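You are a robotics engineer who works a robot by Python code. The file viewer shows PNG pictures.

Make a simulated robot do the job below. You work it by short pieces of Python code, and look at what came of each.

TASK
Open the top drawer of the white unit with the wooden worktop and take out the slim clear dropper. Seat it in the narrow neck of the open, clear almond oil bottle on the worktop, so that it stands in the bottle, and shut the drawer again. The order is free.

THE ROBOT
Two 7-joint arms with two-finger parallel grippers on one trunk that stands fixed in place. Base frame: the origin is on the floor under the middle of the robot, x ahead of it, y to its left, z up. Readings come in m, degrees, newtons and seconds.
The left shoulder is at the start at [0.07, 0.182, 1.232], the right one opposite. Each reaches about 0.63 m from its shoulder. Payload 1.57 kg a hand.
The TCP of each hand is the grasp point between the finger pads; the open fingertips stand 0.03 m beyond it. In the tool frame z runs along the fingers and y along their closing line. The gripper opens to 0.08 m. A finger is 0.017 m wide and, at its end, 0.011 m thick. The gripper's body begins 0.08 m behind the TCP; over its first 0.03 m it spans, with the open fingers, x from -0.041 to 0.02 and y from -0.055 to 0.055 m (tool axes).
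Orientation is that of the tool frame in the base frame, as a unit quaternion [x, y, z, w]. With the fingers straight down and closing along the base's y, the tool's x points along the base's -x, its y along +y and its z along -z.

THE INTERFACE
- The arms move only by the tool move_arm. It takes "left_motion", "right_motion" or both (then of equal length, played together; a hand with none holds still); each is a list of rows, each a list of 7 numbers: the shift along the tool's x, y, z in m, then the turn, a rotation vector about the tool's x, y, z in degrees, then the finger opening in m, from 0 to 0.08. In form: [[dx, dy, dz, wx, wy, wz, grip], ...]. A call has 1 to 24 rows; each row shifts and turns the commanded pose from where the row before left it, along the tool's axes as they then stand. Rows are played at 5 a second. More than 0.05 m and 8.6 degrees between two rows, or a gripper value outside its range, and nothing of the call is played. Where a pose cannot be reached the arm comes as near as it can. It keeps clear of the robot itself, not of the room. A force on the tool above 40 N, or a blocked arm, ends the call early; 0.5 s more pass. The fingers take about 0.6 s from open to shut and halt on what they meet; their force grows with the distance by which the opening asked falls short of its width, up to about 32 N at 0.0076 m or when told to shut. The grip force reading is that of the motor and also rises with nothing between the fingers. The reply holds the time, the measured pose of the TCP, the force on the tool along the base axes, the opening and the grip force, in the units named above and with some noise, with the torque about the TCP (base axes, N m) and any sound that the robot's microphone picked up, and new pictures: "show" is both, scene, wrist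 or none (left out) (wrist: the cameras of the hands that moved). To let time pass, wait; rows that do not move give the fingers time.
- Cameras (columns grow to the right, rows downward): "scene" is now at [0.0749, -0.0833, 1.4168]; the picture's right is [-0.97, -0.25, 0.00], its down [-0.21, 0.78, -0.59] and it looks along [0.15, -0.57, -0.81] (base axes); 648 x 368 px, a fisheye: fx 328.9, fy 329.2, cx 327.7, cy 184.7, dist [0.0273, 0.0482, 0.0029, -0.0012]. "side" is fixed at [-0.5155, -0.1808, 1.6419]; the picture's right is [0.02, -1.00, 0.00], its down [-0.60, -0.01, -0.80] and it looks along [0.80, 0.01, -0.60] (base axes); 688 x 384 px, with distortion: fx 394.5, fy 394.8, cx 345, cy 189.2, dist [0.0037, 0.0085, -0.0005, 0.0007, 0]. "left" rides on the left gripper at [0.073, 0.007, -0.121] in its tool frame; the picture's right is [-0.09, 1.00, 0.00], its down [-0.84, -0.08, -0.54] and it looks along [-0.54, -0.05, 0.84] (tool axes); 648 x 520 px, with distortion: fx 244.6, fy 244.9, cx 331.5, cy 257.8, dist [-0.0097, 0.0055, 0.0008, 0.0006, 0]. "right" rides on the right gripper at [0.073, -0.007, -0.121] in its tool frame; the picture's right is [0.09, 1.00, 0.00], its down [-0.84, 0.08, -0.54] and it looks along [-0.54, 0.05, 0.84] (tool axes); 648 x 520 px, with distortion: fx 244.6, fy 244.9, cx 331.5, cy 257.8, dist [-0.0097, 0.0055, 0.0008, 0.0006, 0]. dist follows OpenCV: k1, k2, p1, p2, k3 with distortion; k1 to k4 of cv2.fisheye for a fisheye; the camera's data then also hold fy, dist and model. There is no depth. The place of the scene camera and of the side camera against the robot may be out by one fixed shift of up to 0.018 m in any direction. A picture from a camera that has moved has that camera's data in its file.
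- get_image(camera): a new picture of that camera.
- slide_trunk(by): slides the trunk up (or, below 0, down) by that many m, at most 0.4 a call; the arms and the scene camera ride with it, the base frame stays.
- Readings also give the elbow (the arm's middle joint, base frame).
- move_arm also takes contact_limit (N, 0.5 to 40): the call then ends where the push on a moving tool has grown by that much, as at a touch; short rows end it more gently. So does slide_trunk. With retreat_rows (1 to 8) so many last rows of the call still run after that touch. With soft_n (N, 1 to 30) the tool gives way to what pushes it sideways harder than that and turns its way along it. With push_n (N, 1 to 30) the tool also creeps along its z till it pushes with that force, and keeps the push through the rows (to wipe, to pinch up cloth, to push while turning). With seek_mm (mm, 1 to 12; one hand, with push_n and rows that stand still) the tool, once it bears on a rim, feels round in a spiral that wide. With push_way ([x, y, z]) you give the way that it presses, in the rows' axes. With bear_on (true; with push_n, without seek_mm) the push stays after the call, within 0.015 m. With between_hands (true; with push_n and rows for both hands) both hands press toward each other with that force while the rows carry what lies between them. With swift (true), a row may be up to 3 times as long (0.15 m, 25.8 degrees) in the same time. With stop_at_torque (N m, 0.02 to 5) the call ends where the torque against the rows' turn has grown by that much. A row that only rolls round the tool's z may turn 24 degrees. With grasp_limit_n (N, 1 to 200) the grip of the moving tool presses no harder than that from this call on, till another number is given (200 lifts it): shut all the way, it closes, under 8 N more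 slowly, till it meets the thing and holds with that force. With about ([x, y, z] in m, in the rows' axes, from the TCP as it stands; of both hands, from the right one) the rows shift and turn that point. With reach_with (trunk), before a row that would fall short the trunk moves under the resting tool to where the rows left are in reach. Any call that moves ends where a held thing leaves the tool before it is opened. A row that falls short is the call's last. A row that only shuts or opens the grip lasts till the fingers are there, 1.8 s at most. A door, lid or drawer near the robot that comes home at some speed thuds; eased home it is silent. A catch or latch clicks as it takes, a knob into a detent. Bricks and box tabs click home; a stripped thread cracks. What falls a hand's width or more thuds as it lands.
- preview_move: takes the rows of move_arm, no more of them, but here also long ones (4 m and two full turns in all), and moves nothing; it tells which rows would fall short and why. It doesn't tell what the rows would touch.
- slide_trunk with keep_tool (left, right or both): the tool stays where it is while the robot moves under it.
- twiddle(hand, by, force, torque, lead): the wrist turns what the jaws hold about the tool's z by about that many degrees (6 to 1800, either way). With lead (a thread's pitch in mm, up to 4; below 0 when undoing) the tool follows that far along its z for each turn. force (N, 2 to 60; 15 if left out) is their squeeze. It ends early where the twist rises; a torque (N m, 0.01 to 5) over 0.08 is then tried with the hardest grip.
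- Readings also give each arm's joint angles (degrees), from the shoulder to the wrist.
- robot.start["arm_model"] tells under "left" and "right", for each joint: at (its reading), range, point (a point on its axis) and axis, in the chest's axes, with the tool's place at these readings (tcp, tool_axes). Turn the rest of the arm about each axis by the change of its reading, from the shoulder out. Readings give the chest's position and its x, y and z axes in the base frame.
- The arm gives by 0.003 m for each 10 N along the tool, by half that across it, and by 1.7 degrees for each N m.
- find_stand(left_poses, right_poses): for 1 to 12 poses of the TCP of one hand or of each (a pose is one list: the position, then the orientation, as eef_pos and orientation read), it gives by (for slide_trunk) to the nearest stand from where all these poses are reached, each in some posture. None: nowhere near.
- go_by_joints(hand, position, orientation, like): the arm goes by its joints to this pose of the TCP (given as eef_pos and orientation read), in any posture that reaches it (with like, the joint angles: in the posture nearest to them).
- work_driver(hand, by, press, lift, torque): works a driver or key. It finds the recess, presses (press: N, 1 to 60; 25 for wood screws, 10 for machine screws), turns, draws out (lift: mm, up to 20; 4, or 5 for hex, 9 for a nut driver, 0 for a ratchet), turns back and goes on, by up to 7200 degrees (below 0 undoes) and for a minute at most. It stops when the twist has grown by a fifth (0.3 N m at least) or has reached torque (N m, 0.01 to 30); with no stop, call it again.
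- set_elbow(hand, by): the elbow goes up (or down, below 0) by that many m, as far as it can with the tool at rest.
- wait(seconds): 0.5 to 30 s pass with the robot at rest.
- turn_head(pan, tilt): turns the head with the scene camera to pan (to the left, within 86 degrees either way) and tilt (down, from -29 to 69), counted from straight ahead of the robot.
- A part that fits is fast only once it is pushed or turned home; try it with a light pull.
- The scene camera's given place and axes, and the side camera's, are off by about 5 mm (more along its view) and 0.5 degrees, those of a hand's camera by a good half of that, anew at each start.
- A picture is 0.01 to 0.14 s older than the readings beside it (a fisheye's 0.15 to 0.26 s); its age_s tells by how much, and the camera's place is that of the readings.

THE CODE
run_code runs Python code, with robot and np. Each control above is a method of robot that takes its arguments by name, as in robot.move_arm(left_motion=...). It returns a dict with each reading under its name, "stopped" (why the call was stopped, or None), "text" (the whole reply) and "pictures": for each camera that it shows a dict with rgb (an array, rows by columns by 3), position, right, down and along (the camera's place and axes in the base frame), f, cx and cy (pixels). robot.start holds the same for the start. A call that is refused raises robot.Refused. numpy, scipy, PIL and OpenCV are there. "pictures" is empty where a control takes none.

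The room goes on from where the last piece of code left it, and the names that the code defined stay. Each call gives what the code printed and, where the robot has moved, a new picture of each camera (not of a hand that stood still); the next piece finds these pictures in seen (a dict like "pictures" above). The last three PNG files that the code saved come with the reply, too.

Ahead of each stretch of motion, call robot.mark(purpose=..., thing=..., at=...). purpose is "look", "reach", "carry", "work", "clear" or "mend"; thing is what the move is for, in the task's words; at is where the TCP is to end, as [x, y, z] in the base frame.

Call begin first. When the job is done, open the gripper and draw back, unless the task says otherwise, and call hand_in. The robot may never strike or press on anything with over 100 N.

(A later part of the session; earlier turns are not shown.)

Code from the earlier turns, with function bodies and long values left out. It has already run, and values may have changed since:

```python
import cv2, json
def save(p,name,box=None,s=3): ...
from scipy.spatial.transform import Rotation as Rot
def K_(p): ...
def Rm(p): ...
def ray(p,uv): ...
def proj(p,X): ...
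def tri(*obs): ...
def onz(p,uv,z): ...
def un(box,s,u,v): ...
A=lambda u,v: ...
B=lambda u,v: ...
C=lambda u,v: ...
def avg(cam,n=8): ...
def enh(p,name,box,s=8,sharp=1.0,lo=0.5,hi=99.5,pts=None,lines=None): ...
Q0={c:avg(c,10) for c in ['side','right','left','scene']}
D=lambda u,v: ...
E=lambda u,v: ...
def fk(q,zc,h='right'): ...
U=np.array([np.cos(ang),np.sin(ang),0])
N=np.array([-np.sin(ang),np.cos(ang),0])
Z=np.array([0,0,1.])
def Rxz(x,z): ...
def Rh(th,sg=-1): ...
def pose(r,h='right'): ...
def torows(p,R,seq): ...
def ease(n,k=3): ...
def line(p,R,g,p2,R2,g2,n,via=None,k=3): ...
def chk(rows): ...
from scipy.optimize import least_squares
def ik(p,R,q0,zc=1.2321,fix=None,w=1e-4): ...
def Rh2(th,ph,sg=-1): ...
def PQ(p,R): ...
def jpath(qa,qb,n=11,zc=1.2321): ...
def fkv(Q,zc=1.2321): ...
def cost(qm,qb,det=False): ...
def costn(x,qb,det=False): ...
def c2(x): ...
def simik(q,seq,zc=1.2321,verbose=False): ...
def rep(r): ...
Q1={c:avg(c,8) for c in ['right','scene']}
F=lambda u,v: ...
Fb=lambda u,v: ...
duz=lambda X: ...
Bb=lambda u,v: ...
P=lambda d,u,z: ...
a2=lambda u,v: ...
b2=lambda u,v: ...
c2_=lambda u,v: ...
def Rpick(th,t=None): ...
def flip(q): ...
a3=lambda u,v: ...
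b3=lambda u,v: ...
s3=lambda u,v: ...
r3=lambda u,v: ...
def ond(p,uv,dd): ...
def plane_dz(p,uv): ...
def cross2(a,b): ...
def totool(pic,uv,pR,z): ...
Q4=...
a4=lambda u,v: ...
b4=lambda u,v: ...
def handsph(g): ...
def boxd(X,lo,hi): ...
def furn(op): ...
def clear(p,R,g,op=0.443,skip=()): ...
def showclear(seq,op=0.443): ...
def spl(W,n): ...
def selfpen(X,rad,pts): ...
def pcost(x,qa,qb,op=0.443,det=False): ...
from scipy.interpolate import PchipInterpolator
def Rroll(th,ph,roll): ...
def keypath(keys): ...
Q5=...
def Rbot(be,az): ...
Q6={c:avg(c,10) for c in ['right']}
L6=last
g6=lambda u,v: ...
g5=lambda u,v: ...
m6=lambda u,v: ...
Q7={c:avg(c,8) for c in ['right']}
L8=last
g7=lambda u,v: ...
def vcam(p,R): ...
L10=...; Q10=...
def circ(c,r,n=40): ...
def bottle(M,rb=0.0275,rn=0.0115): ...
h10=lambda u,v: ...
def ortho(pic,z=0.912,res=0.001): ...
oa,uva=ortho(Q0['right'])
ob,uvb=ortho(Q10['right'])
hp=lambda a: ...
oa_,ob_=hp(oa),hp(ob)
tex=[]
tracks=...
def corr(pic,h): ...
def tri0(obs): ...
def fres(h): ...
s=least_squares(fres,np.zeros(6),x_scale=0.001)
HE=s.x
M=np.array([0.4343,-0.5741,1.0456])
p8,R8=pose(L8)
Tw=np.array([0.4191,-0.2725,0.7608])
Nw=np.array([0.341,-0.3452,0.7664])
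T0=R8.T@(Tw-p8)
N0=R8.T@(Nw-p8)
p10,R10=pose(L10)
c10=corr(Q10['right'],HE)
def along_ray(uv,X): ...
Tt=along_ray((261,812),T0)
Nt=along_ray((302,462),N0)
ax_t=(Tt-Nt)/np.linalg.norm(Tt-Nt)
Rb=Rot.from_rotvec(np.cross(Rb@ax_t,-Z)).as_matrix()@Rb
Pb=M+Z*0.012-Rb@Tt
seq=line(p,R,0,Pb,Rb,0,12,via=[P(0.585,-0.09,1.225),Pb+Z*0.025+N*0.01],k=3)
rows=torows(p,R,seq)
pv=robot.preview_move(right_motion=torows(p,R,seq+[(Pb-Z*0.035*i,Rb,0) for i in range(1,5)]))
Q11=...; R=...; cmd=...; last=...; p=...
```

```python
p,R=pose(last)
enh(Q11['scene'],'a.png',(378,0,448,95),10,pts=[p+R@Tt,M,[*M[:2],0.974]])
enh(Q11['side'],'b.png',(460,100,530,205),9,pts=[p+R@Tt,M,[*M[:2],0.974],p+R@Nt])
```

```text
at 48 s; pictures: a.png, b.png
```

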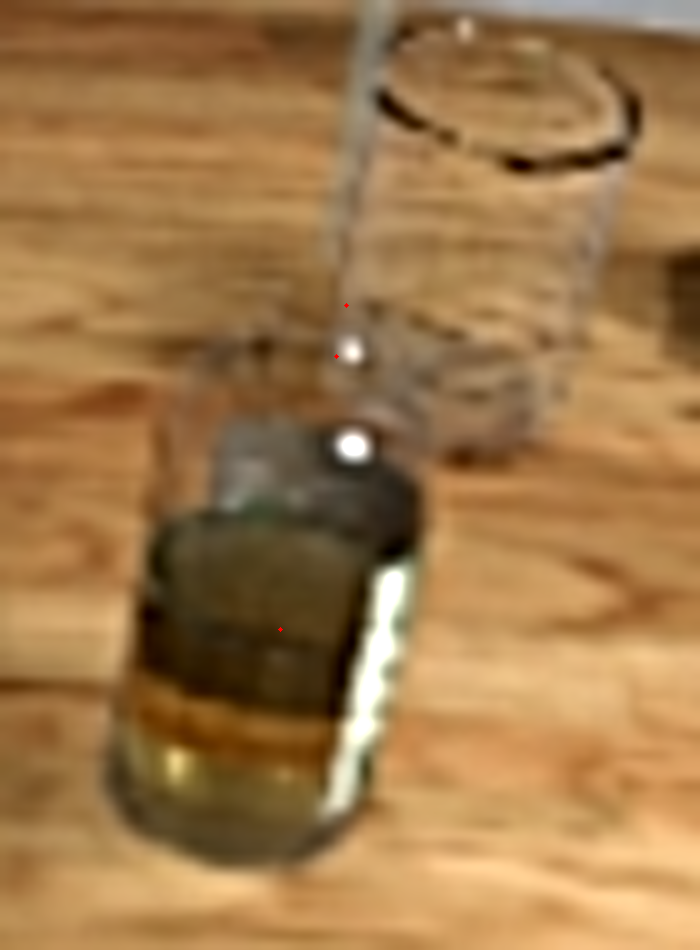

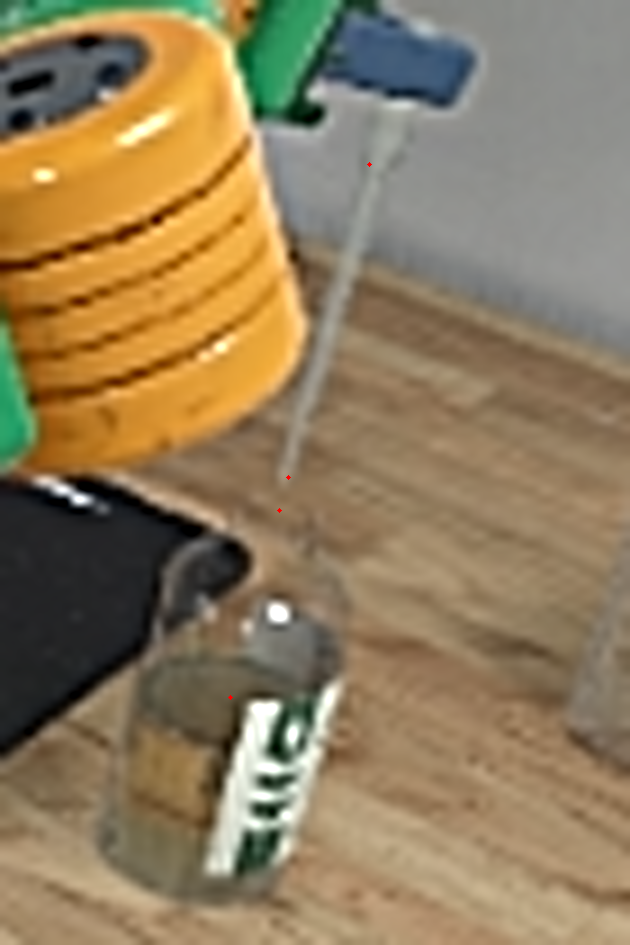

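```python
p,R,g=cmd
seq=line(p,R,0,p-Z*0.095-R[:,1]*0.0008,R,0,12,k=2);rows=torows(p,R,seq);chk(rows)
last=robot.move_arm(right_motion=rows,contact_limit=2.5);rep(last);cmd=seq[-1];p,R=pose(last);print('tip-M',duz(p+R@Tt-M),'neck-M',duz(p+R@Nt-M),p-cmd[0])
Q12={c:avg(c,14) for c in ['right','scene','side']};L12=last
enh(Q12['right'],'a.png',(295,205,375,345),8,lo=15)
enh(corr(Q12['right'],HE),'b.png',(295,205,375,345),8,lo=15,lines=[circ(M,0.0125),circ([*M[:2],0.974],0.028)],pts=[p+R@Tt,M])
enh(Q12['scene'],'c.png',(378,0,448,95),10)
```

```text
12 rows, max step 0.0091 0.0
{'stopped': None, 't': 52.0, 'right_eef_pos': [0.4219, -0.5583, 1.1162], 'right_orientation': [0.746, -0.373, 0.496, 0.242], 'right_wrist_force': [-0.5, 0.3, -1.3], 'right_wrist_torque': [-0.05, 0.0, -0.02], 'right_finger_gap': 0.0124, 'right_gripper_force': 8.3, 'right_joint angles': [-23.8, 104.0, 2.1, 92.6, 24.9, -51.1, -78.4], 'right_elbow': [0.1126, -0.3948, 1.2722], 'chest position': [0.0029, -0.0013, 1.2315]}
{"right joints allow a turn about the tool's z of": [260.0, -160.0]}
tip-M [ 0.0015  0.0014 -0.0828] neck-M [0.0013 0.0017 0.024 ] [ 0.0015 -0.0001  0.0002]
at 52 s; pictures: scene, right, side, a.png, b.png, c.png
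```

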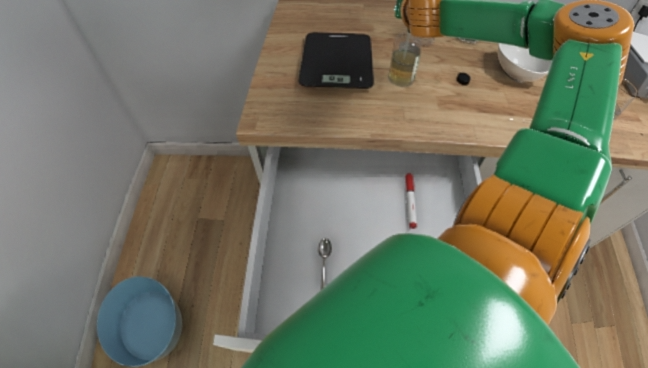

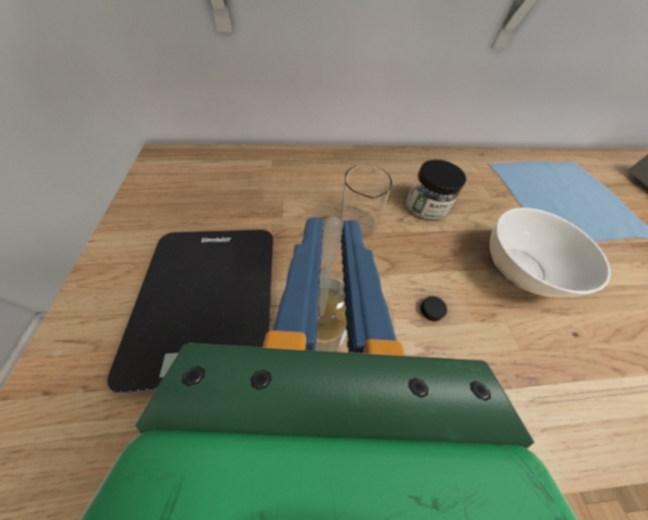

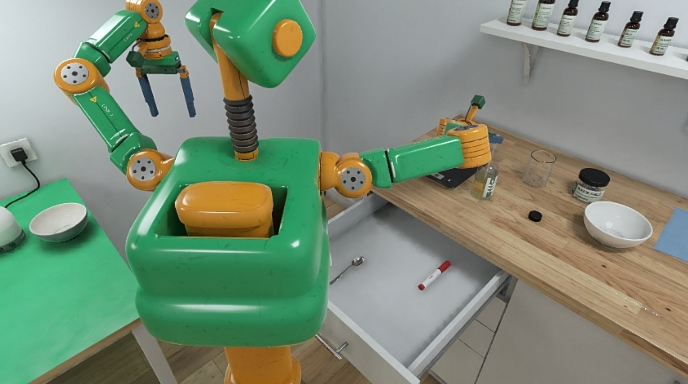

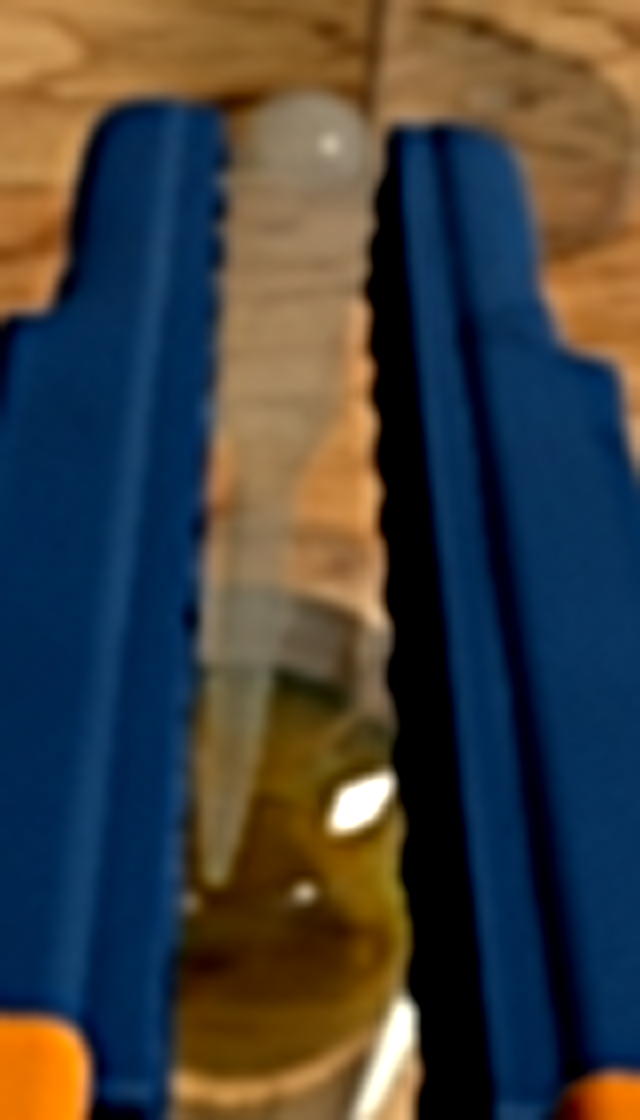

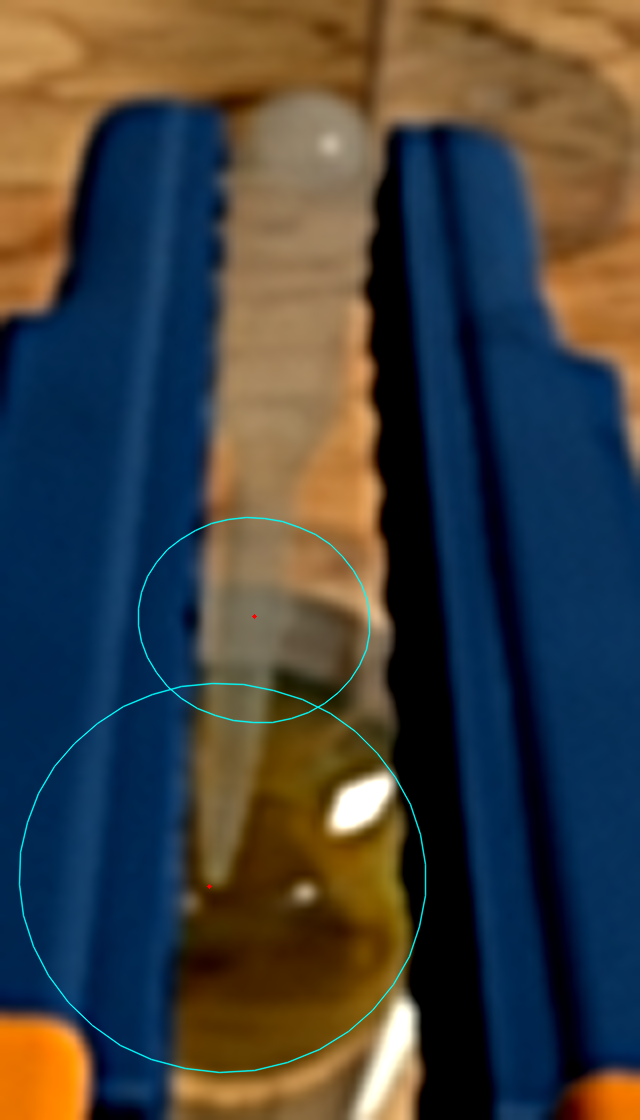

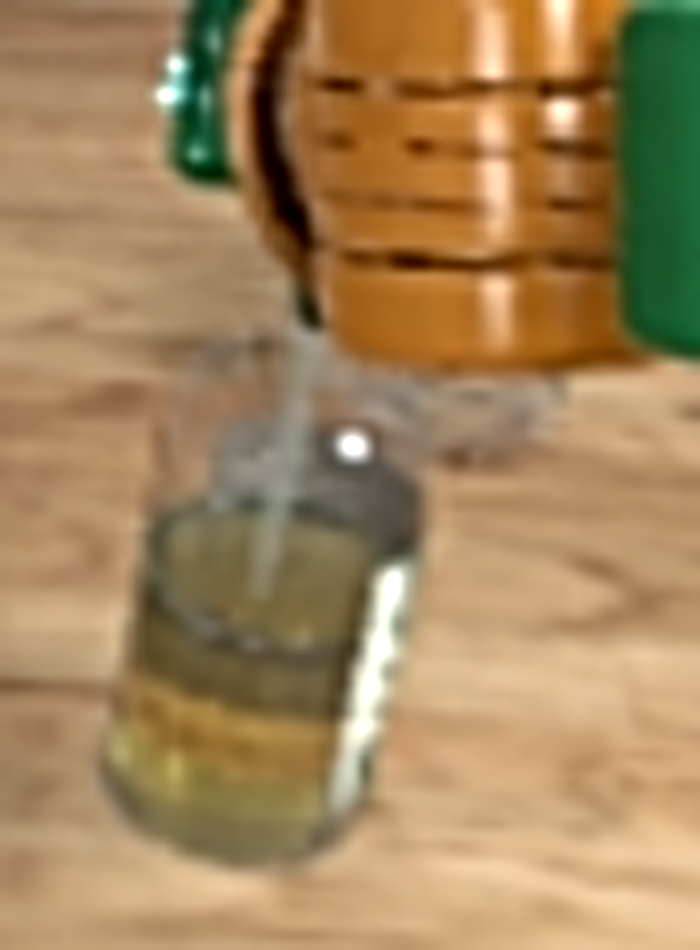

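```python
p,R,g=cmd
zs=np.cumsum([0.0025]*14+[0.0012]*10)
seq=[(p-Z*z+np.array([-0.001,0,0])*min(1,z/0.015),R,0) for z in zs];rows=torows(p,R,seq);chk(rows)
last=robot.move_arm(right_motion=rows,contact_limit=2.0);rep(last);p,R=pose(last);print('tip-M',duz(p+R@Tt-M),'tip z',(p+R@Tt)[2],'neck-M',duz(p+R@Nt-M))
Q13={c:avg(c,12) for c in ['right','scene','side']};L13=last
enh(corr(Q13['right'],HE),'a.png',(295,205,375,345),7,lo=15,lines=[circ(M,0.0125),circ([*M[:2],0.974],0.028)],pts=[p+R@Tt,M])
enh(Q13['scene'],'b.png',(378,0,448,95),8)
enh(Q13['side'],'c.png',(460,130,530,205),9)
```

```text
24 rows, max step 0.0025 0.0
{'stopped': None, 't': 57.2, 'right_eef_pos': [0.4203, -0.5592, 1.0676], 'right_orientation': [0.746, -0.373, 0.496, 0.242], 'right_wrist_force': [-0.8, 0.2, -0.6], 'right_wrist_torque': [0.0, 0.01, -0.05], 'right_finger_gap': 0.0124, 'right_gripper_force': 8.2, 'right_joint angles': [-44.0, 105.6, 10.0, 89.7, 15.8, -49.2, -63.1], 'right_elbow': [0.1278, -0.3907, 1.2608], 'chest position': [0.0029, -0.0012, 1.2315]}
{"right joints allow a turn about the tool's z of": [240.0, -170.0]}
tip-M [ 0.001  -0.0004 -0.1314] tip z 0.9142297637680173 neck-M [ 0.0008 -0.0001 -0.0246]
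at 57 s; pictures: scene, right, side, a.png, b.png, c.png
```

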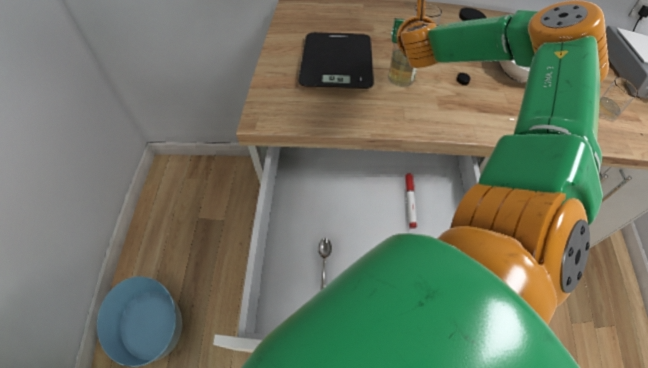

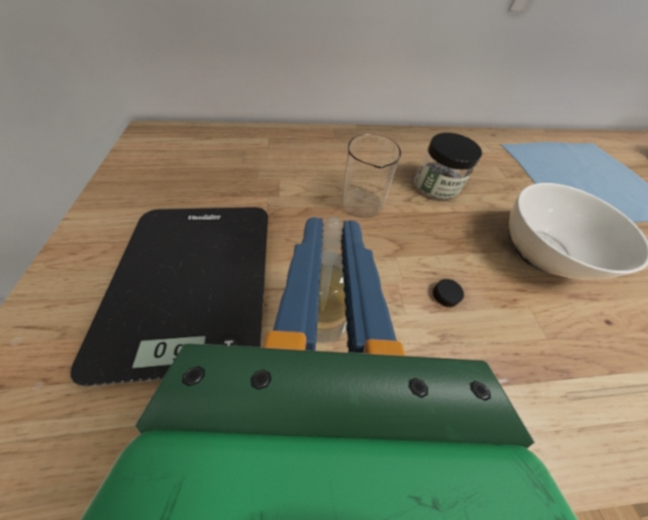

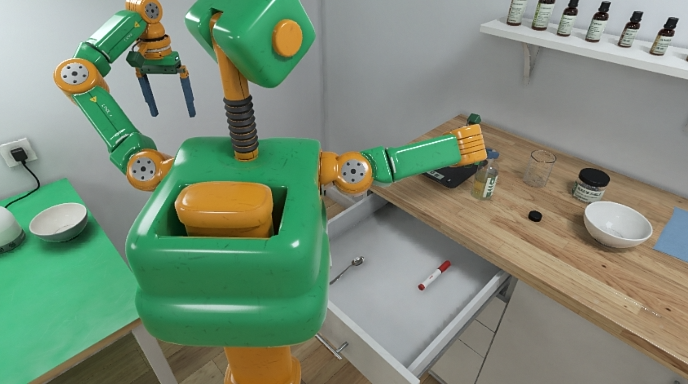

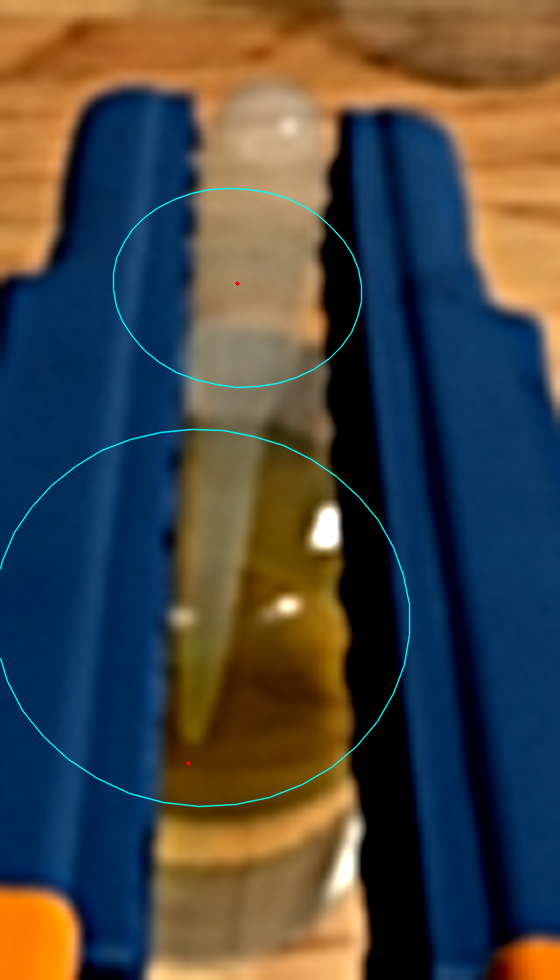

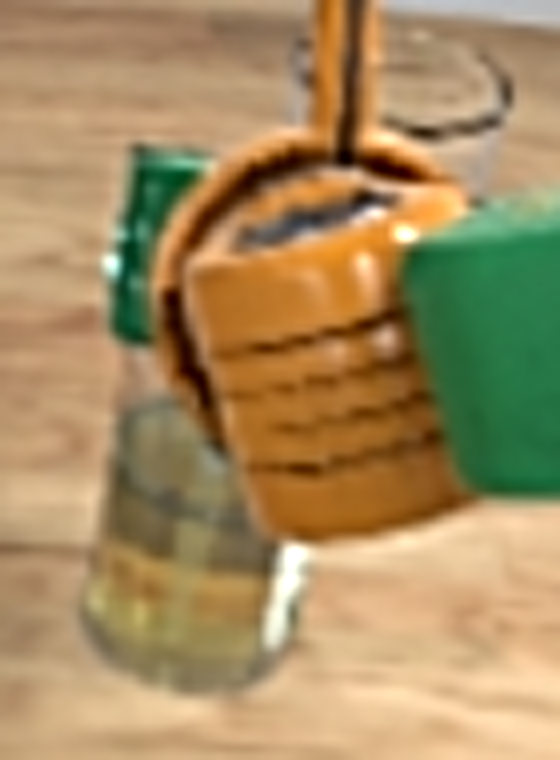

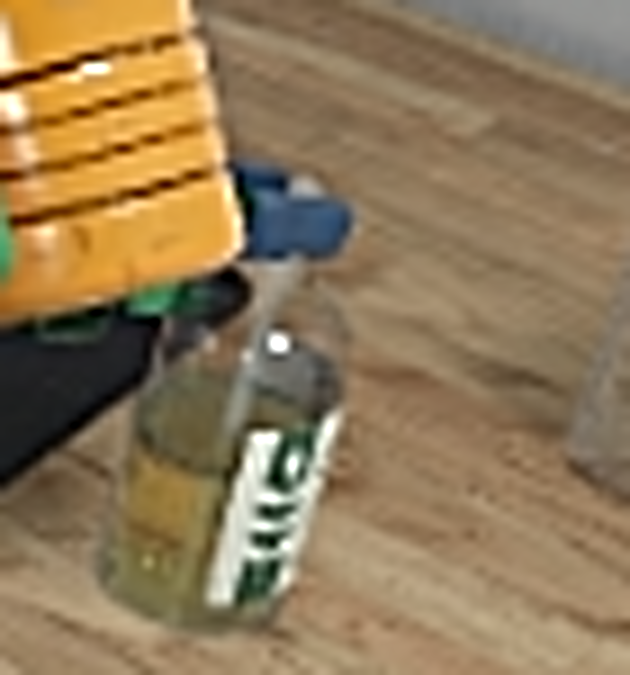

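```python
cmd=seq[-1];p,R,g=cmd;d0=duz(p);print(d0)
def Rf(th,ph):
    t=np.radians(th);return Rxz(-N*np.cos(t)+Z*np.sin(t),Rh2(th,ph)[:,2])
def kp(keys,R0):
    k=np.array([[i,*duz(a),*Rot.from_matrix(R0.T@b).as_rotvec(),g] for i,a,b,g in keys]);f=PchipInterpolator(k[:,0],k[:,1:])
    return [(P(*v[:3]),R0@Rot.from_rotvec(v[3:6]).as_matrix(),max(0,v[6])) for v in f(np.arange(1,int(k[-1,0])+1))]
def tipP(d,u,z,R): return P(d,u,z)-R[:,2]*0.03
for uu,ph in [(-0.2,22),(-0.22,15),(-0.18,28)]:
    Rs=Rf(22,ph*0.7);Re=Rf(58,0)
    keys=[(0,p,R,0.03),(1,p+N*0.008+Z*0.004,R,0.03),(4,p+N*0.085+Z*0.014,R,0.03),(10,P(0.37,uu+0.01,0.985),Rf(42,ph*0.8),0.016),(16,P(0.145,uu,0.925),Rf(20,ph),0.016),(19,P(0.088,uu,0.90),Rf(20,ph*0.9),0.016),(23,tipP(0.104,uu,0.822,Rs),Rs,0.016)]
    s1=kp(keys,R);chk(torows(p,R,s1));showclear(s1)
    s2=line(*s1[-1],tipP(0.566,uu,0.805,Re),Re,0.016,10,k=0)
    print(uu,ph,robot.preview_move(right_motion=torows(p,R,s1[::2]+s2))['text'][:250])
    Qs=simik(last['right_joint angles'],s1+s2)[2::3];print(np.hstack([Qs.round(0),fkv(Qs)[2][:,[3,5]].reshape(-1,6).round(2)]))
showclear(s2[-1:],0)
```

```text
[ 0.691  -0.1006  1.069 ]
23 rows, max step 0.052 7.89
{'front': (np.float64(0.011), 22), 'handle': (np.float64(0.045), 22), 'sideR': (np.float64(0.05), 22), 'sideL': (np.float64(0.325), 0), 'floor': (np.float64(0.062), 22), 'top': (np.float64(0.101), 7), 'body': (np.float64(0.148), 7), 'bottle': (np.float64(0.008), 0)}
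-0.2 22 right hand would fall short: row 5, 6, 7, 8, 9, 10, 11, 12, 13, 14, 15, 16, 17, 18 (row 5: joint 1, 7 at its end (1 is at the shoulder); short by 0.02 m and 3.0 degrees; another posture of the arm reaches the last pose; with reach_with the robot look
[[  -8.    105.    -23.    111.     14.    -61.    -62.      0.1    -0.4     1.28    0.26   -0.37    1.16]
 [   5.    123.    -59.    139.     -6.    -64.    -33.      0.07   -0.38    1.34    0.16   -0.33    1.16]
 [  11.    126.   -112.    136.    -73.    -58.      5.      0.04   -0.37    1.34    0.02   -0.35    1.14]
 [  10.    109.   -141.    132.    -89.    -74.      4.      0.04   -0.39    1.29   -0.06   -0.32    1.13]
 [  -3.     68.   -156.    123.    -81.   -108.     -1.      0.04   -0.38    1.14   -0.12   -0.27    1.12]
 [ -21.     46.   -143.    109.    -70.   -116.     -4.     -0.     -0.33    1.09   -0.17   -0.22    1.09]
 [ -21.     42.   -138.    103.    -62.   -112.     -1.     -0.01   -0.32    1.08   -0.17   -0.2     1.06]
 [ -15.     47.   -135.    102.    -56.   -106.      2.      0.01   -0.33    1.08   -0.15   -0.22    1.03]
 [   4.     66.   -133.    110.    -51.    -94.      1.      0.06   -0.38    1.13   -0.06   -0.27    1.  ]
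 [  20.     75.   -126.    100.    -42.    -75.     -1.      0.08   -0.39    1.16    0.02   -0.33    0.97]
 [  28.     66.   -120.     69.    -33.    -58.     -0.      0.11   -0.37    1.13    0.12   -0.4     0.93]]
23 rows, max step 0.0541 7.04
{'front': (np.float64(0.012), 22), 'handle': (np.float64(0.061), 22), 'sideR': (np.float64(0.034), 22), 'sideL': (np.float64(0.325), 0), 'floor': (np.float64(0.063), 22), 'top': (np.float64(0.102), 7), 'body': (np.float64(0.149), 7), 'bottle': (np.float64(0.008), 0)}
-0.22 15 right hand would fall short: row 5, 6, 7, 8, 9, 10, 11, 12, 13, 14, 15, 16, 17, 18 (row 5: joint 1, 7 at its end (1 is at the shoulder); short by 0.015 m and 2.0 degrees; another posture of the arm reaches the last pose; with reach_with the robot loo
[[  -8.    105.    -23.    111.     14.    -61.    -62.      0.1    -0.4     1.28    0.26   -0.37    1.16]
 [   5.    123.    -59.    139.     -5.    -64.    -33.      0.07   -0.38    1.34    0.16   -0.33    1.16]
 [  11.    127.   -113.    136.    -68.    -58.      2.      0.04   -0.37    1.34    0.02   -0.35    1.14]
 [  10.    110.   -142.    133.    -84.    -74.      2.      0.04   -0.39    1.29   -0.06   -0.31    1.13]
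 [  -3.     67.   -157.    125.    -75.   -110.     -1.      0.04   -0.38    1.14   -0.12   -0.26    1.12]
 [ -21.     45.   -144.    110.    -63.   -118.     -2.     -0.01   -0.33    1.09   -0.17   -0.21    1.1 ]
 [ -22.     42.   -139.    104.    -56.   -114.      1.     -0.01   -0.32    1.08   -0.18   -0.2     1.07]
 [ -15.     47.   -136.    103.    -51.   -107.      3.      0.01   -0.33    1.08   -0.15   -0.22    1.03]
 [   5.     66.   -135.    108.    -48.    -94.      3.      0.06   -0.38    1.13   -0.07   -0.28    1.01]
 [  20.     75.   -129.     98.    -42.    -76.      2.      0.08   -0.39    1.16    0.01   -0.34    0.97]
 [  27.     66.   -124.     65.    -35.    -57.      6.      0.11   -0.37    1.13    0.1    -0.41    0.93]]
23 rows, max step 0.0503 8.71
{'front': (np.float64(0.011), 22), 'handle': (np.float64(0.032), 22), 'sideR': (np.float64(0.065), 22), 'sideL': (np.float64(0.325), 0), 'floor': (np.float64(0.061), 22), 'top': (np.float64(0.1), 7), 'body': (np.float64(0.148), 7), 'bottle': (np.float64(0.008), 0)}
-0.18 28 right hand would fall short: row 5, 6, 7, 8, 9, 10, 11, 12, 13, 14, 15, 16, 17, 18 (row 5: joint 1, 7 at its end (1 is at the shoulder); short by 0.024 m and 4.0 degrees; another posture of the arm reaches the last pose; with reach_with the robot loo
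[[  -8.    105.    -23.    111.     14.    -61.    -62.      0.1    -0.4     1.28    0.26   -0.37    1.16]
 [   5.    123.    -59.    139.     -6.    -63.    -32.      0.07   -0.38    1.34    0.16   -0.33    1.16]
 [  12.    125.   -111.    136.    -76.    -57.      6.      0.04   -0.37    1.34    0.02   -0.35    1.14]
 [   9.    108.   -138.    132.    -93.    -74.      5.      0.04   -0.39    1.28   -0.05   -0.32    1.12]
 [  -3.     69.   -152.    122.    -86.   -104.     -2.      0.05   -0.38    1.15   -0.12   -0.27    1.11]
 [ -20.     47.   -142.    108.    -76.   -113.     -6.     -0.     -0.33    1.09   -0.17   -0.22    1.09]
 [ -21.     42.   -137.    102.    -67.   -110.     -3.     -0.01   -0.32    1.08   -0.17   -0.2     1.06]
 [ -15.     47.   -133.    103.    -60.   -105.     -0.      0.01   -0.33    1.08   -0.14   -0.22    1.03]
 [   4.     66.   -130.    111.    -53.    -93.     -1.      0.06   -0.38    1.13   -0.06   -0.27    1.  ]
 [  20.     75.   -122.    102.    -42.    -75.     -5.      0.08   -0.39    1.16    0.04   -0.32    0.97]
 [  29.     66.   -116.     72.    -31.    -58.     -7.      0.11   -0.37    1.13    0.13   -0.38    0.93]]
{'front': (np.float64(-0.003), 0), 'handle': (np.float64(0.015), 0), 'sideR': (np.float64(0.07), 0), 'sideL': (np.float64(0.337), 0), 'floor': (np.float64(0.043), 0), 'top': (np.float64(0.029), 0), 'body': (np.float64(-0.003), 0), 'bottle': (np.float64(0.152), 0)}
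at 57 s; pictures: scene, side
```

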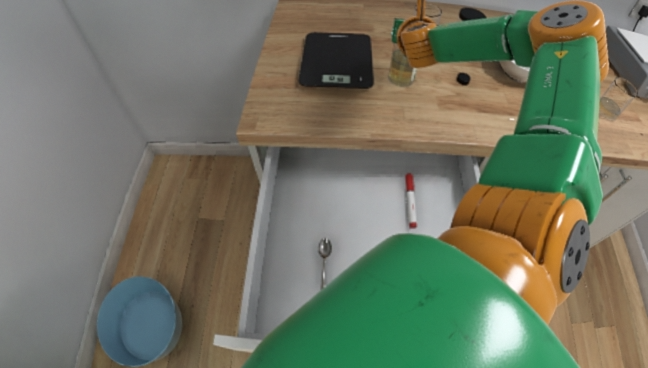

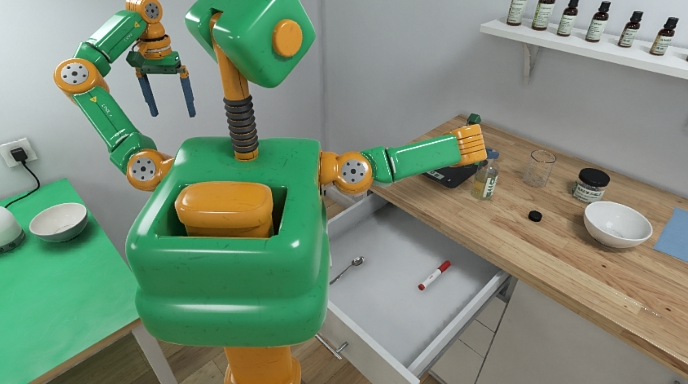

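```python
for (dm,um,zm,thm,phm) in [(0.42,-0.16,0.96,45,10),(0.42,-0.22,0.97,45,15),(0.42,-0.12,0.95,55,20),(0.40,-0.2,1.0,30,10)]:
  for th,ph in [(8,15),(18,20)]:
    uu=-0.2;Rs=Rf(th+4,ph*0.7);Re=Rf(56,0)
    keys=[(0,p,R,0.03),(1,p+N*0.008+Z*0.004,R,0.03),(4,p+N*0.085+Z*0.008,R,0.03),(10,P(dm,um,zm),Rf(thm,phm),0.016),(17,P(0.145,uu,0.92),Rf(th,ph),0.016),(20,P(0.088,uu,0.895),Rf(th,ph*0.9),0.016),(23,tipP(0.104,uu,0.83,Rs),Rs,0.016)]
    s1=kp(keys,R);s2=line(*s1[-1],tipP(0.566,uu,0.81,Re),Re,0.016,10,k=0)
    print(dm,um,zm,thm,phm,th,ph,robot.preview_move(right_motion=torows(p,R,s1[::2]+s2))['text'][:190])
Pr=P(0.50,-0.125,1.035);Rr=Rf(58,0)
s0=kp([(0,p,R,0.03),(1,p+N*0.008+Z*0.004,R,0.03),(4,p+N*0.08+Z*0.008,R,0.03),(9,Pr,Rr,0.02)],R)
print(robot.preview_move(right_motion=torows(p,R,s0))['text'][:190])
qr=simik(last['right_joint angles'],s0)[-1];print(qr.round(0))
for th,ph in [(8,15)]:
  for q1 in [-55,-40]:
    Po=P(0.10,-0.2,0.925);Ro=Rf(th,ph)
    qo,e=ik(Po,Ro,[q1,60,-80,120,-70,-70,-20],1.2321,(0,q1));print(qo.round(0),e)
    Q=qr+(qo-qr)*np.linspace(0,1,21)[:,None];pp,RR,pts=fkv(Q);showclear([(a,b,0.02) for a,b in zip(pp,RR)])
    for a,b in zip(pp[::4],RR[::4]): print('   ',duz(a).round(3),'z',duz(b[:,2]).round(2),'x',duz(b[:,0]).round(2))
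```

```text
0.42 -0.16 0.96 45 10 8 15 right hand would fall short: row 6, 7, 8, 9, 10, 11, 12, 13, 14, 15, 16, 17 (row 6: joint 1, 7 at its end (1 is at the shoulder); short by 0.007 m and 1.0 degrees; another posture of the arm
0.42 -0.16 0.96 45 10 18 20 right hand would fall short: row 6, 7, 8, 9, 10, 11, 12, 13, 14, 15, 16, 17, 18 (row 6: joint 1, 7 at its end (1 is at the shoulder); short by 0.012 m and 1.0 degrees; another posture of the
0.42 -0.22 0.97 45 15 8 15 right hand would fall short: row 5, 6, 7, 8, 9, 10, 11, 12, 13, 14, 15, 16, 17 (row 5: joint 1, 7 at its end (1 is at the shoulder); short by 0.021 m and 3.0 degrees; another posture of the 
0.42 -0.22 0.97 45 15 18 20 right hand would fall short: row 5, 6, 7, 8, 9, 10, 11, 12, 13, 14, 15, 16, 17, 18 (row 5: joint 1, 7 at its end (1 is at the shoulder); short by 0.019 m and 3.0 degrees; another posture of 
0.42 -0.12 0.95 55 20 8 15 right hand would fall short: row 6, 7, 8, 9, 10, 11, 12, 13, 14, 15, 16, 17 (row 6: joint 1, 7 at its end (1 is at the shoulder); short by 0.039 m and 4.0 degrees; another posture of the arm
0.42 -0.12 0.95 55 20 18 20 right hand would fall short: row 6, 7, 8, 9, 10, 11, 12, 13, 14, 15, 16, 17 (row 6: joint 1, 7 at its end (1 is at the shoulder); short by 0.04 m and 4.0 degrees; another posture of the arm 
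0.4 -0.2 1.0 30 10 8 15 right hand would fall short: row 7, 8, 9, 10, 11, 12, 13, 14, 15, 16, 17, 18 (row 7: joint 1, 7 at its end (1 is at the shoulder); short by 0.084 m and 8.0 degrees; another posture of the ar
0.4 -0.2 1.0 30 10 18 20 right hand would fall short: row 6, 7, 8, 9, 10, 11, 12, 13, 14, 15, 16, 17, 18 (row 6: joint 1, 7 at its end (1 is at the shoulder); short by 0.011 m and 1.0 degrees; another posture of the
every row is in reach
[ -1. 122. -63. 144. -13. -68. -30.]
[-55.  71. -98. 126. -82. -81. -10.] 4.0158654302527496e-08
{'front': (np.float64(0.008), 18), 'handle': (np.float64(0.088), 18), 'sideR': (np.float64(0.059), 16), 'sideL': (np.float64(0.323), 5), 'floor': (np.float64(0.099), 14), 'top': (np.float64(0.064), 4), 'body': (np.float64(0.111), 4), 'bottle': (np.float64(0.151), 0)}
    [ 0.5   -0.125  1.035] z [ 0.85  0.   -0.53] x [0.53 0.   0.85]
    [ 0.453 -0.142  0.97 ] z [ 0.77  0.04 -0.64] x [0.64 0.06 0.77]
    [ 0.384 -0.162  0.919] z [ 0.65  0.08 -0.76] x [0.75 0.1  0.66]
    [ 0.295 -0.183  0.891] z [ 0.5   0.13 -0.86] x [0.85 0.11 0.51]
    [ 0.197 -0.197  0.892] z [ 0.32  0.19 -0.93] x [0.94 0.08 0.34]
    [ 0.1   -0.2    0.925] z [ 0.13  0.26 -0.96] x [0.99 0.   0.14]
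[ -40.   70. -115.  126.  -80.  -87.   -9.] 7.073629003671872e-08
{'front': (np.float64(0.009), 18), 'handle': (np.float64(0.09), 18), 'sideR': (np.float64(0.054), 15), 'sideL': (np.float64(0.333), 3), 'floor': (np.float64(0.102), 14), 'top': (np.float64(0.065), 4), 'body': (np.float64(0.113), 4), 'bottle': (np.float64(0.151), 0)}
    [ 0.5   -0.125  1.035] z [ 0.85  0.   -0.53] x [0.53 0.   0.85]
    [ 0.453 -0.151  0.971] z [ 0.77  0.01 -0.63] x [0.63 0.04 0.77]
    [ 0.383 -0.176  0.921] z [ 0.67  0.03 -0.74] x [0.74 0.07 0.67]
    [ 0.295 -0.194  0.893] z [ 0.52  0.08 -0.85] x [0.84 0.08 0.53]
    [ 0.197 -0.203  0.893] z [ 0.34  0.16 -0.93] x [0.93 0.06 0.35]
    [ 0.1   -0.2    0.925] z [ 0.13  0.26 -0.96] x [0.99 0.   0.14]
at 57 s; pictures: scene, side
```

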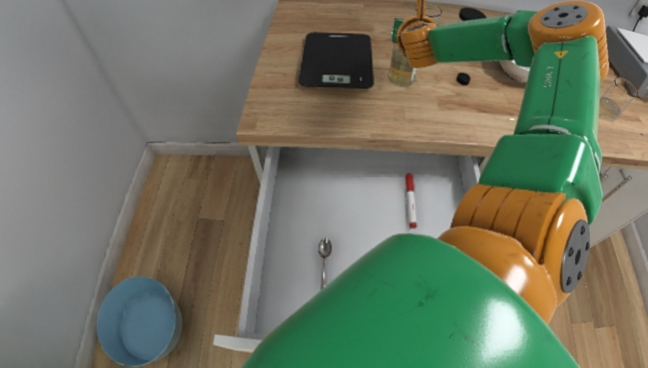

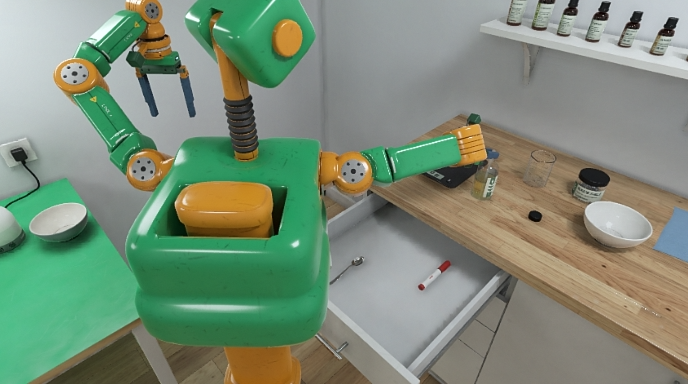

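```python
p,R,g=cmd
Pr=p+N*0.12+Z*0.005-U*0.005;Rr=Rf(60,-3)
s0=[(p,R,0.032)]+line(p,R,0.032,Pr,Rr,0.032,7,via=[p-R[:,2]*0.05],k=3);rows=torows(p,R,s0);chk(rows)
pv=robot.preview_move(right_motion=rows);print(pv['text'])
if 'every row' in pv['text']:
    robot.mark(purpose='clear',thing='slim clear dropper',at=Pr.tolist())
    last=robot.move_arm(right_motion=rows);rep(last);cmd=s0[-1]
    Q14={c:avg(c,10) for c in ['right','side']};L14=last
    u,v=proj(Q14['right'],M-Z*0.04)[0].astype(int)
    enh(Q14['right'],'a.png',(u-55,max(0,v-80),u+55,v+70),7,lo=5)
    enh(Q14['side'],'b.png',(460,130,530,205),9)
```

```text
8 rows, max step 0.0271 2.01
every row is in reach
{'stopped': None, 't': 60.2, 'right_eef_pos': [0.332, -0.4768, 1.0738], 'right_orientation': [0.795, -0.343, 0.453, 0.212], 'right_wrist_force': [0.9, 1.1, 0.0], 'right_wrist_torque': [0.0, 0.03, -0.02], 'right_finger_gap': 0.0322, 'right_gripper_force': 0.0, 'right_joint angles': [2.9, 121.2, -44.4, 130.2, 12.0, -57.3, -49.1], 'right_elbow': [0.081, -0.377, 1.3326], 'chest position': [0.0024, -0.0009, 1.2318]}
{"right joints allow a turn about the tool's z of": [260.0, -160.0]}
at 60 s; pictures: scene, right, side, a.png, b.png
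```

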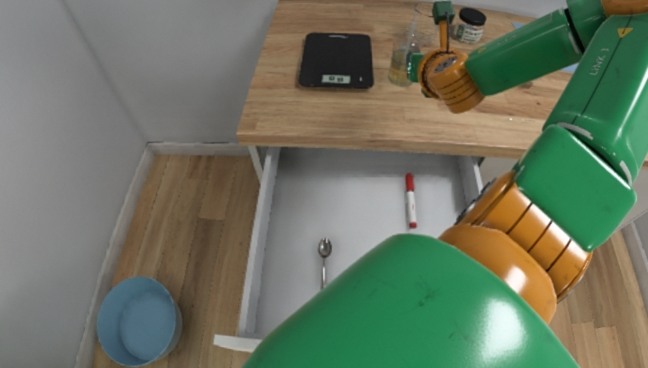

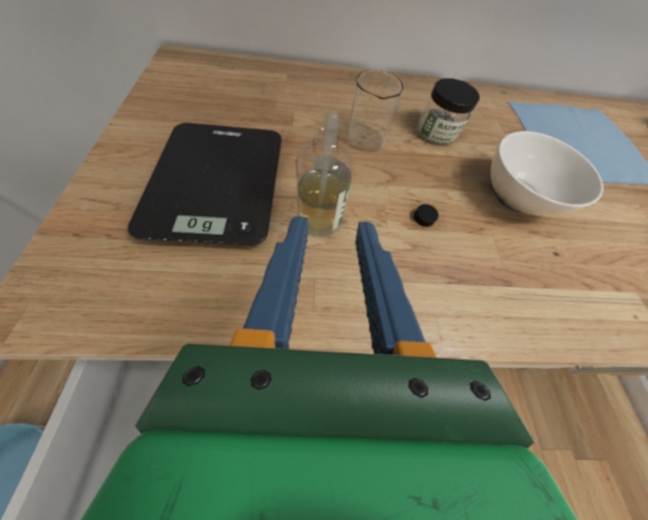

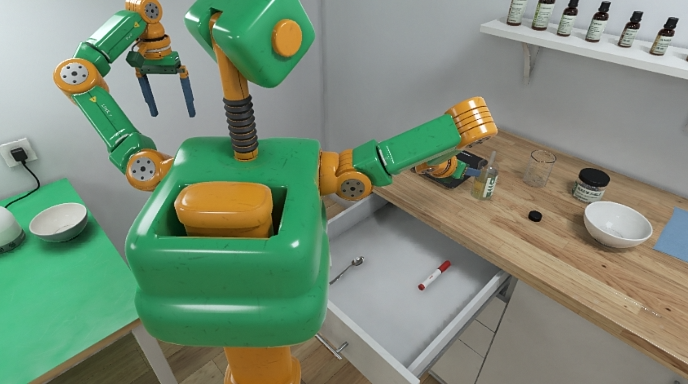

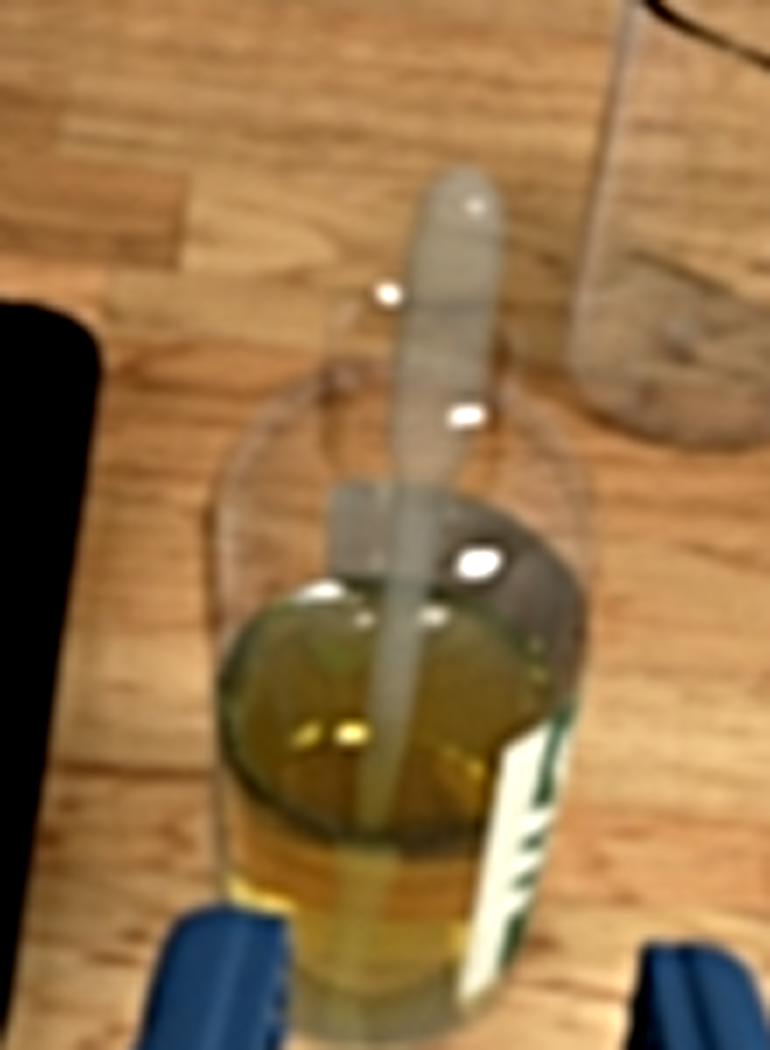

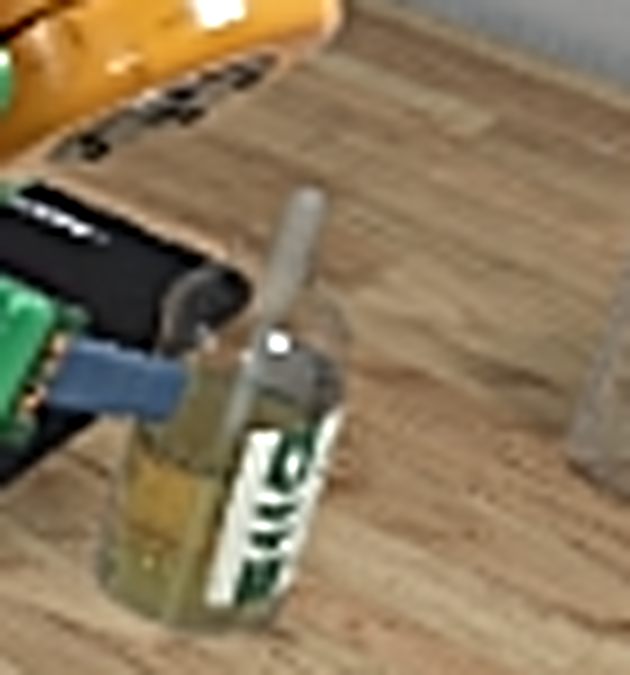

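```python
p,R,g=cmd;qr=np.array(last['right_joint angles'])
for (dm,um,zm,thm,phm) in [(0.38,-0.2,0.98,35,10),(0.38,-0.16,0.95,30,15),(0.38,-0.22,0.95,35,20)]:
  for th,ph in [(5,18)]:
    uu=-0.2;Rs=Rf(th+6,ph*0.7);Re=Rf(56,0)
    keys=[(0,p,R,0.03),(7,P(dm,um,zm),Rf(thm,phm),0.016),(15,P(0.145,uu,0.92),Rf(th,ph),0.016),(19,P(0.088,uu,0.895),Rf(th,ph*0.9),0.016),(23,tipP(0.104,uu,0.83,Rs),Rs,0.016)]
    s1=kp(keys,R);s2=line(*s1[-1],tipP(0.566,uu,0.81,Re),Re,0.016,10,k=0)
    print(dm,um,zm,thm,phm,th,ph,robot.preview_move(right_motion=torows(p,R,s1[::2]+s2))['text'][:190])
for th,ph,uu,zo,roll in [(8,15,-0.21,0.95,0),(8,20,-0.2,0.945,0),(0,20,-0.2,0.945,0)]:
  for q1 in [-50]:
    Po=P(0.10,uu,zo);Ro=Rf(th,ph)
    qo,e=ik(Po,Ro,[q1,60,-80,120,-70,-70,-20],1.2321,(0,q1));print(qo.round(0),e)
    Q=qr+(qo-qr)*np.linspace(0,1,41)[:,None];pp,RR,pts=fkv(Q);showclear([(a,b,0.032) for a,b in zip(pp,RR)])
    for a,b in zip(pp[::8],RR[::8]): print('   ',duz(a).round(3),'z',duz(b[:,2]).round(2),'x',duz(b[:,0]).round(2))
    Rs=Rf(18,8);s1=line(Po,Ro,0,tipP(0.106,uu,0.825,Rs),Rs,0,4,k=0);s2=line(*s1[-1],tipP(0.566,uu,0.81,Re),Re,0.016,12,k=0)
    print(simik(qo,s1+s2)[3::3].round(0))
```

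```text
0.38 -0.2 0.98 35 10 5 18 every row is in reach
0.38 -0.16 0.95 30 15 5 18 every row is in reach
0.38 -0.22 0.95 35 20 5 18 every row is in reach
[ -50.   73. -111.  127.  -86.  -88.   -8.] 5.598016535575105e-08
{'front': (np.float64(0.021), 36), 'handle': (np.float64(0.105), 35), 'sideR': (np.float64(0.031), 29), 'sideL': (np.float64(0.329), 7), 'floor': (np.float64(0.096), 26), 'top': (np.float64(0.024), 11), 'body': (np.float64(0.071), 11), 'bottle': (np.float64(0.08), 0)}
    [ 0.571 -0.106  1.075] z [ 0.87 -0.05 -0.5 ] x [ 0.5  -0.    0.87]
    [ 0.522 -0.15   0.985] z [ 0.81 -0.08 -0.58] x [0.59 0.12 0.8 ]
    [ 0.439 -0.186  0.919] z [ 0.72 -0.05 -0.69] x [0.68 0.21 0.7 ]
    [ 0.33  -0.211  0.885] z [ 0.58  0.02 -0.82] x [0.79 0.23 0.56]
    [ 0.209 -0.221  0.895] z [ 0.37  0.13 -0.92] x [0.91 0.17 0.38]
    [ 0.1  -0.21  0.95] z [ 0.13  0.26 -0.96] x [0.99 0.   0.14]
[[ -43.   53. -100.  108.  -66.  -88.  -12.]
 [ -35.   69.  -94.  116.  -59.  -84.  -11.]
 [ -26.   79.  -86.  113.  -50.  -75.   -9.]
 [ -16.   81.  -79.   99.  -43.  -63.  -10.]
 [  -4.   71.  -72.   71.  -44.  -47.  -11.]]
[ -50.   73. -109.  124.  -90.  -86.   -5.] 5.7714215634409435e-08
{'front': (np.float64(0.016), 37), 'handle': (np.float64(0.098), 36), 'sideR': (np.float64(0.038), 29), 'sideL': (np.float64(0.328), 7), 'floor': (np.float64(0.094), 27), 'top': (np.float64(0.022), 12), 'body': (np.float64(0.07), 11), 'bottle': (np.float64(0.08), 0)}
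    [ 0.571 -0.106  1.075] z [ 0.87 -0.05 -0.5 ] x [ 0.5  -0.    0.87]
    [ 0.526 -0.147  0.987] z [ 0.82 -0.07 -0.57] x [0.58 0.12 0.81]
    [ 0.447 -0.181  0.919] z [ 0.73 -0.02 -0.68] x [0.67 0.2  0.72]
    [ 0.338 -0.203  0.883] z [ 0.59  0.07 -0.81] x [0.78 0.22 0.59]
    [ 0.214 -0.212  0.89 ] z [ 0.37  0.2  -0.91] x [0.9  0.16 0.4 ]
    [ 0.1   -0.2    0.945] z [ 0.13  0.34 -0.93] x [0.99 0.   0.14]
[[-44.  53. -97. 110. -66. -87. -15.]
 [-36.  68. -91. 118. -58. -84. -14.]
 [-27.  78. -83. 115. -49. -75. -12.]
 [-17.  80. -76. 101. -42. -63. -13.]
 [ -5.  71. -69.  73. -42. -47. -15.]]
[ -50.   81. -106.  128.  -91.  -75.    1.] 7.009252828292943e-08
{'front': (np.float64(0.015), 37), 'handle': (np.float64(0.098), 36), 'sideR': (np.float64(0.045), 30), 'sideL': (np.float64(0.325), 9), 'floor': (np.float64(0.095), 28), 'top': (np.float64(0.025), 12), 'body': (np.float64(0.073), 11), 'bottle': (np.float64(0.08), 0)}
    [ 0.571 -0.106  1.075] z [ 0.87 -0.05 -0.5 ] x [ 0.5  -0.    0.87]
    [ 0.526 -0.14   0.99 ] z [ 0.81 -0.04 -0.59] x [0.59 0.11 0.8 ]
    [ 0.447 -0.17   0.923] z [ 0.71  0.02 -0.71] x [0.7  0.18 0.7 ]
    [ 0.339 -0.194  0.886] z [ 0.53  0.11 -0.84] x [0.82 0.19 0.54]
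    [ 0.216 -0.206  0.891] z [ 0.28  0.21 -0.94] x [0.94 0.14 0.31]
    [ 0.1   -0.2    0.945] z [ 0.    0.34 -0.94] x [1. 0. 0.]
[[-46.  53. -95. 110. -66. -86. -16.]
 [-38.  68. -88. 118. -59. -83. -15.]
 [-29.  78. -81. 115. -49. -75. -13.]
 [-19.  80. -73. 101. -42. -63. -14.]
 [ -7.  71. -66.  73. -43. -47. -16.]]
at 60 s; pictures: scene, side
```

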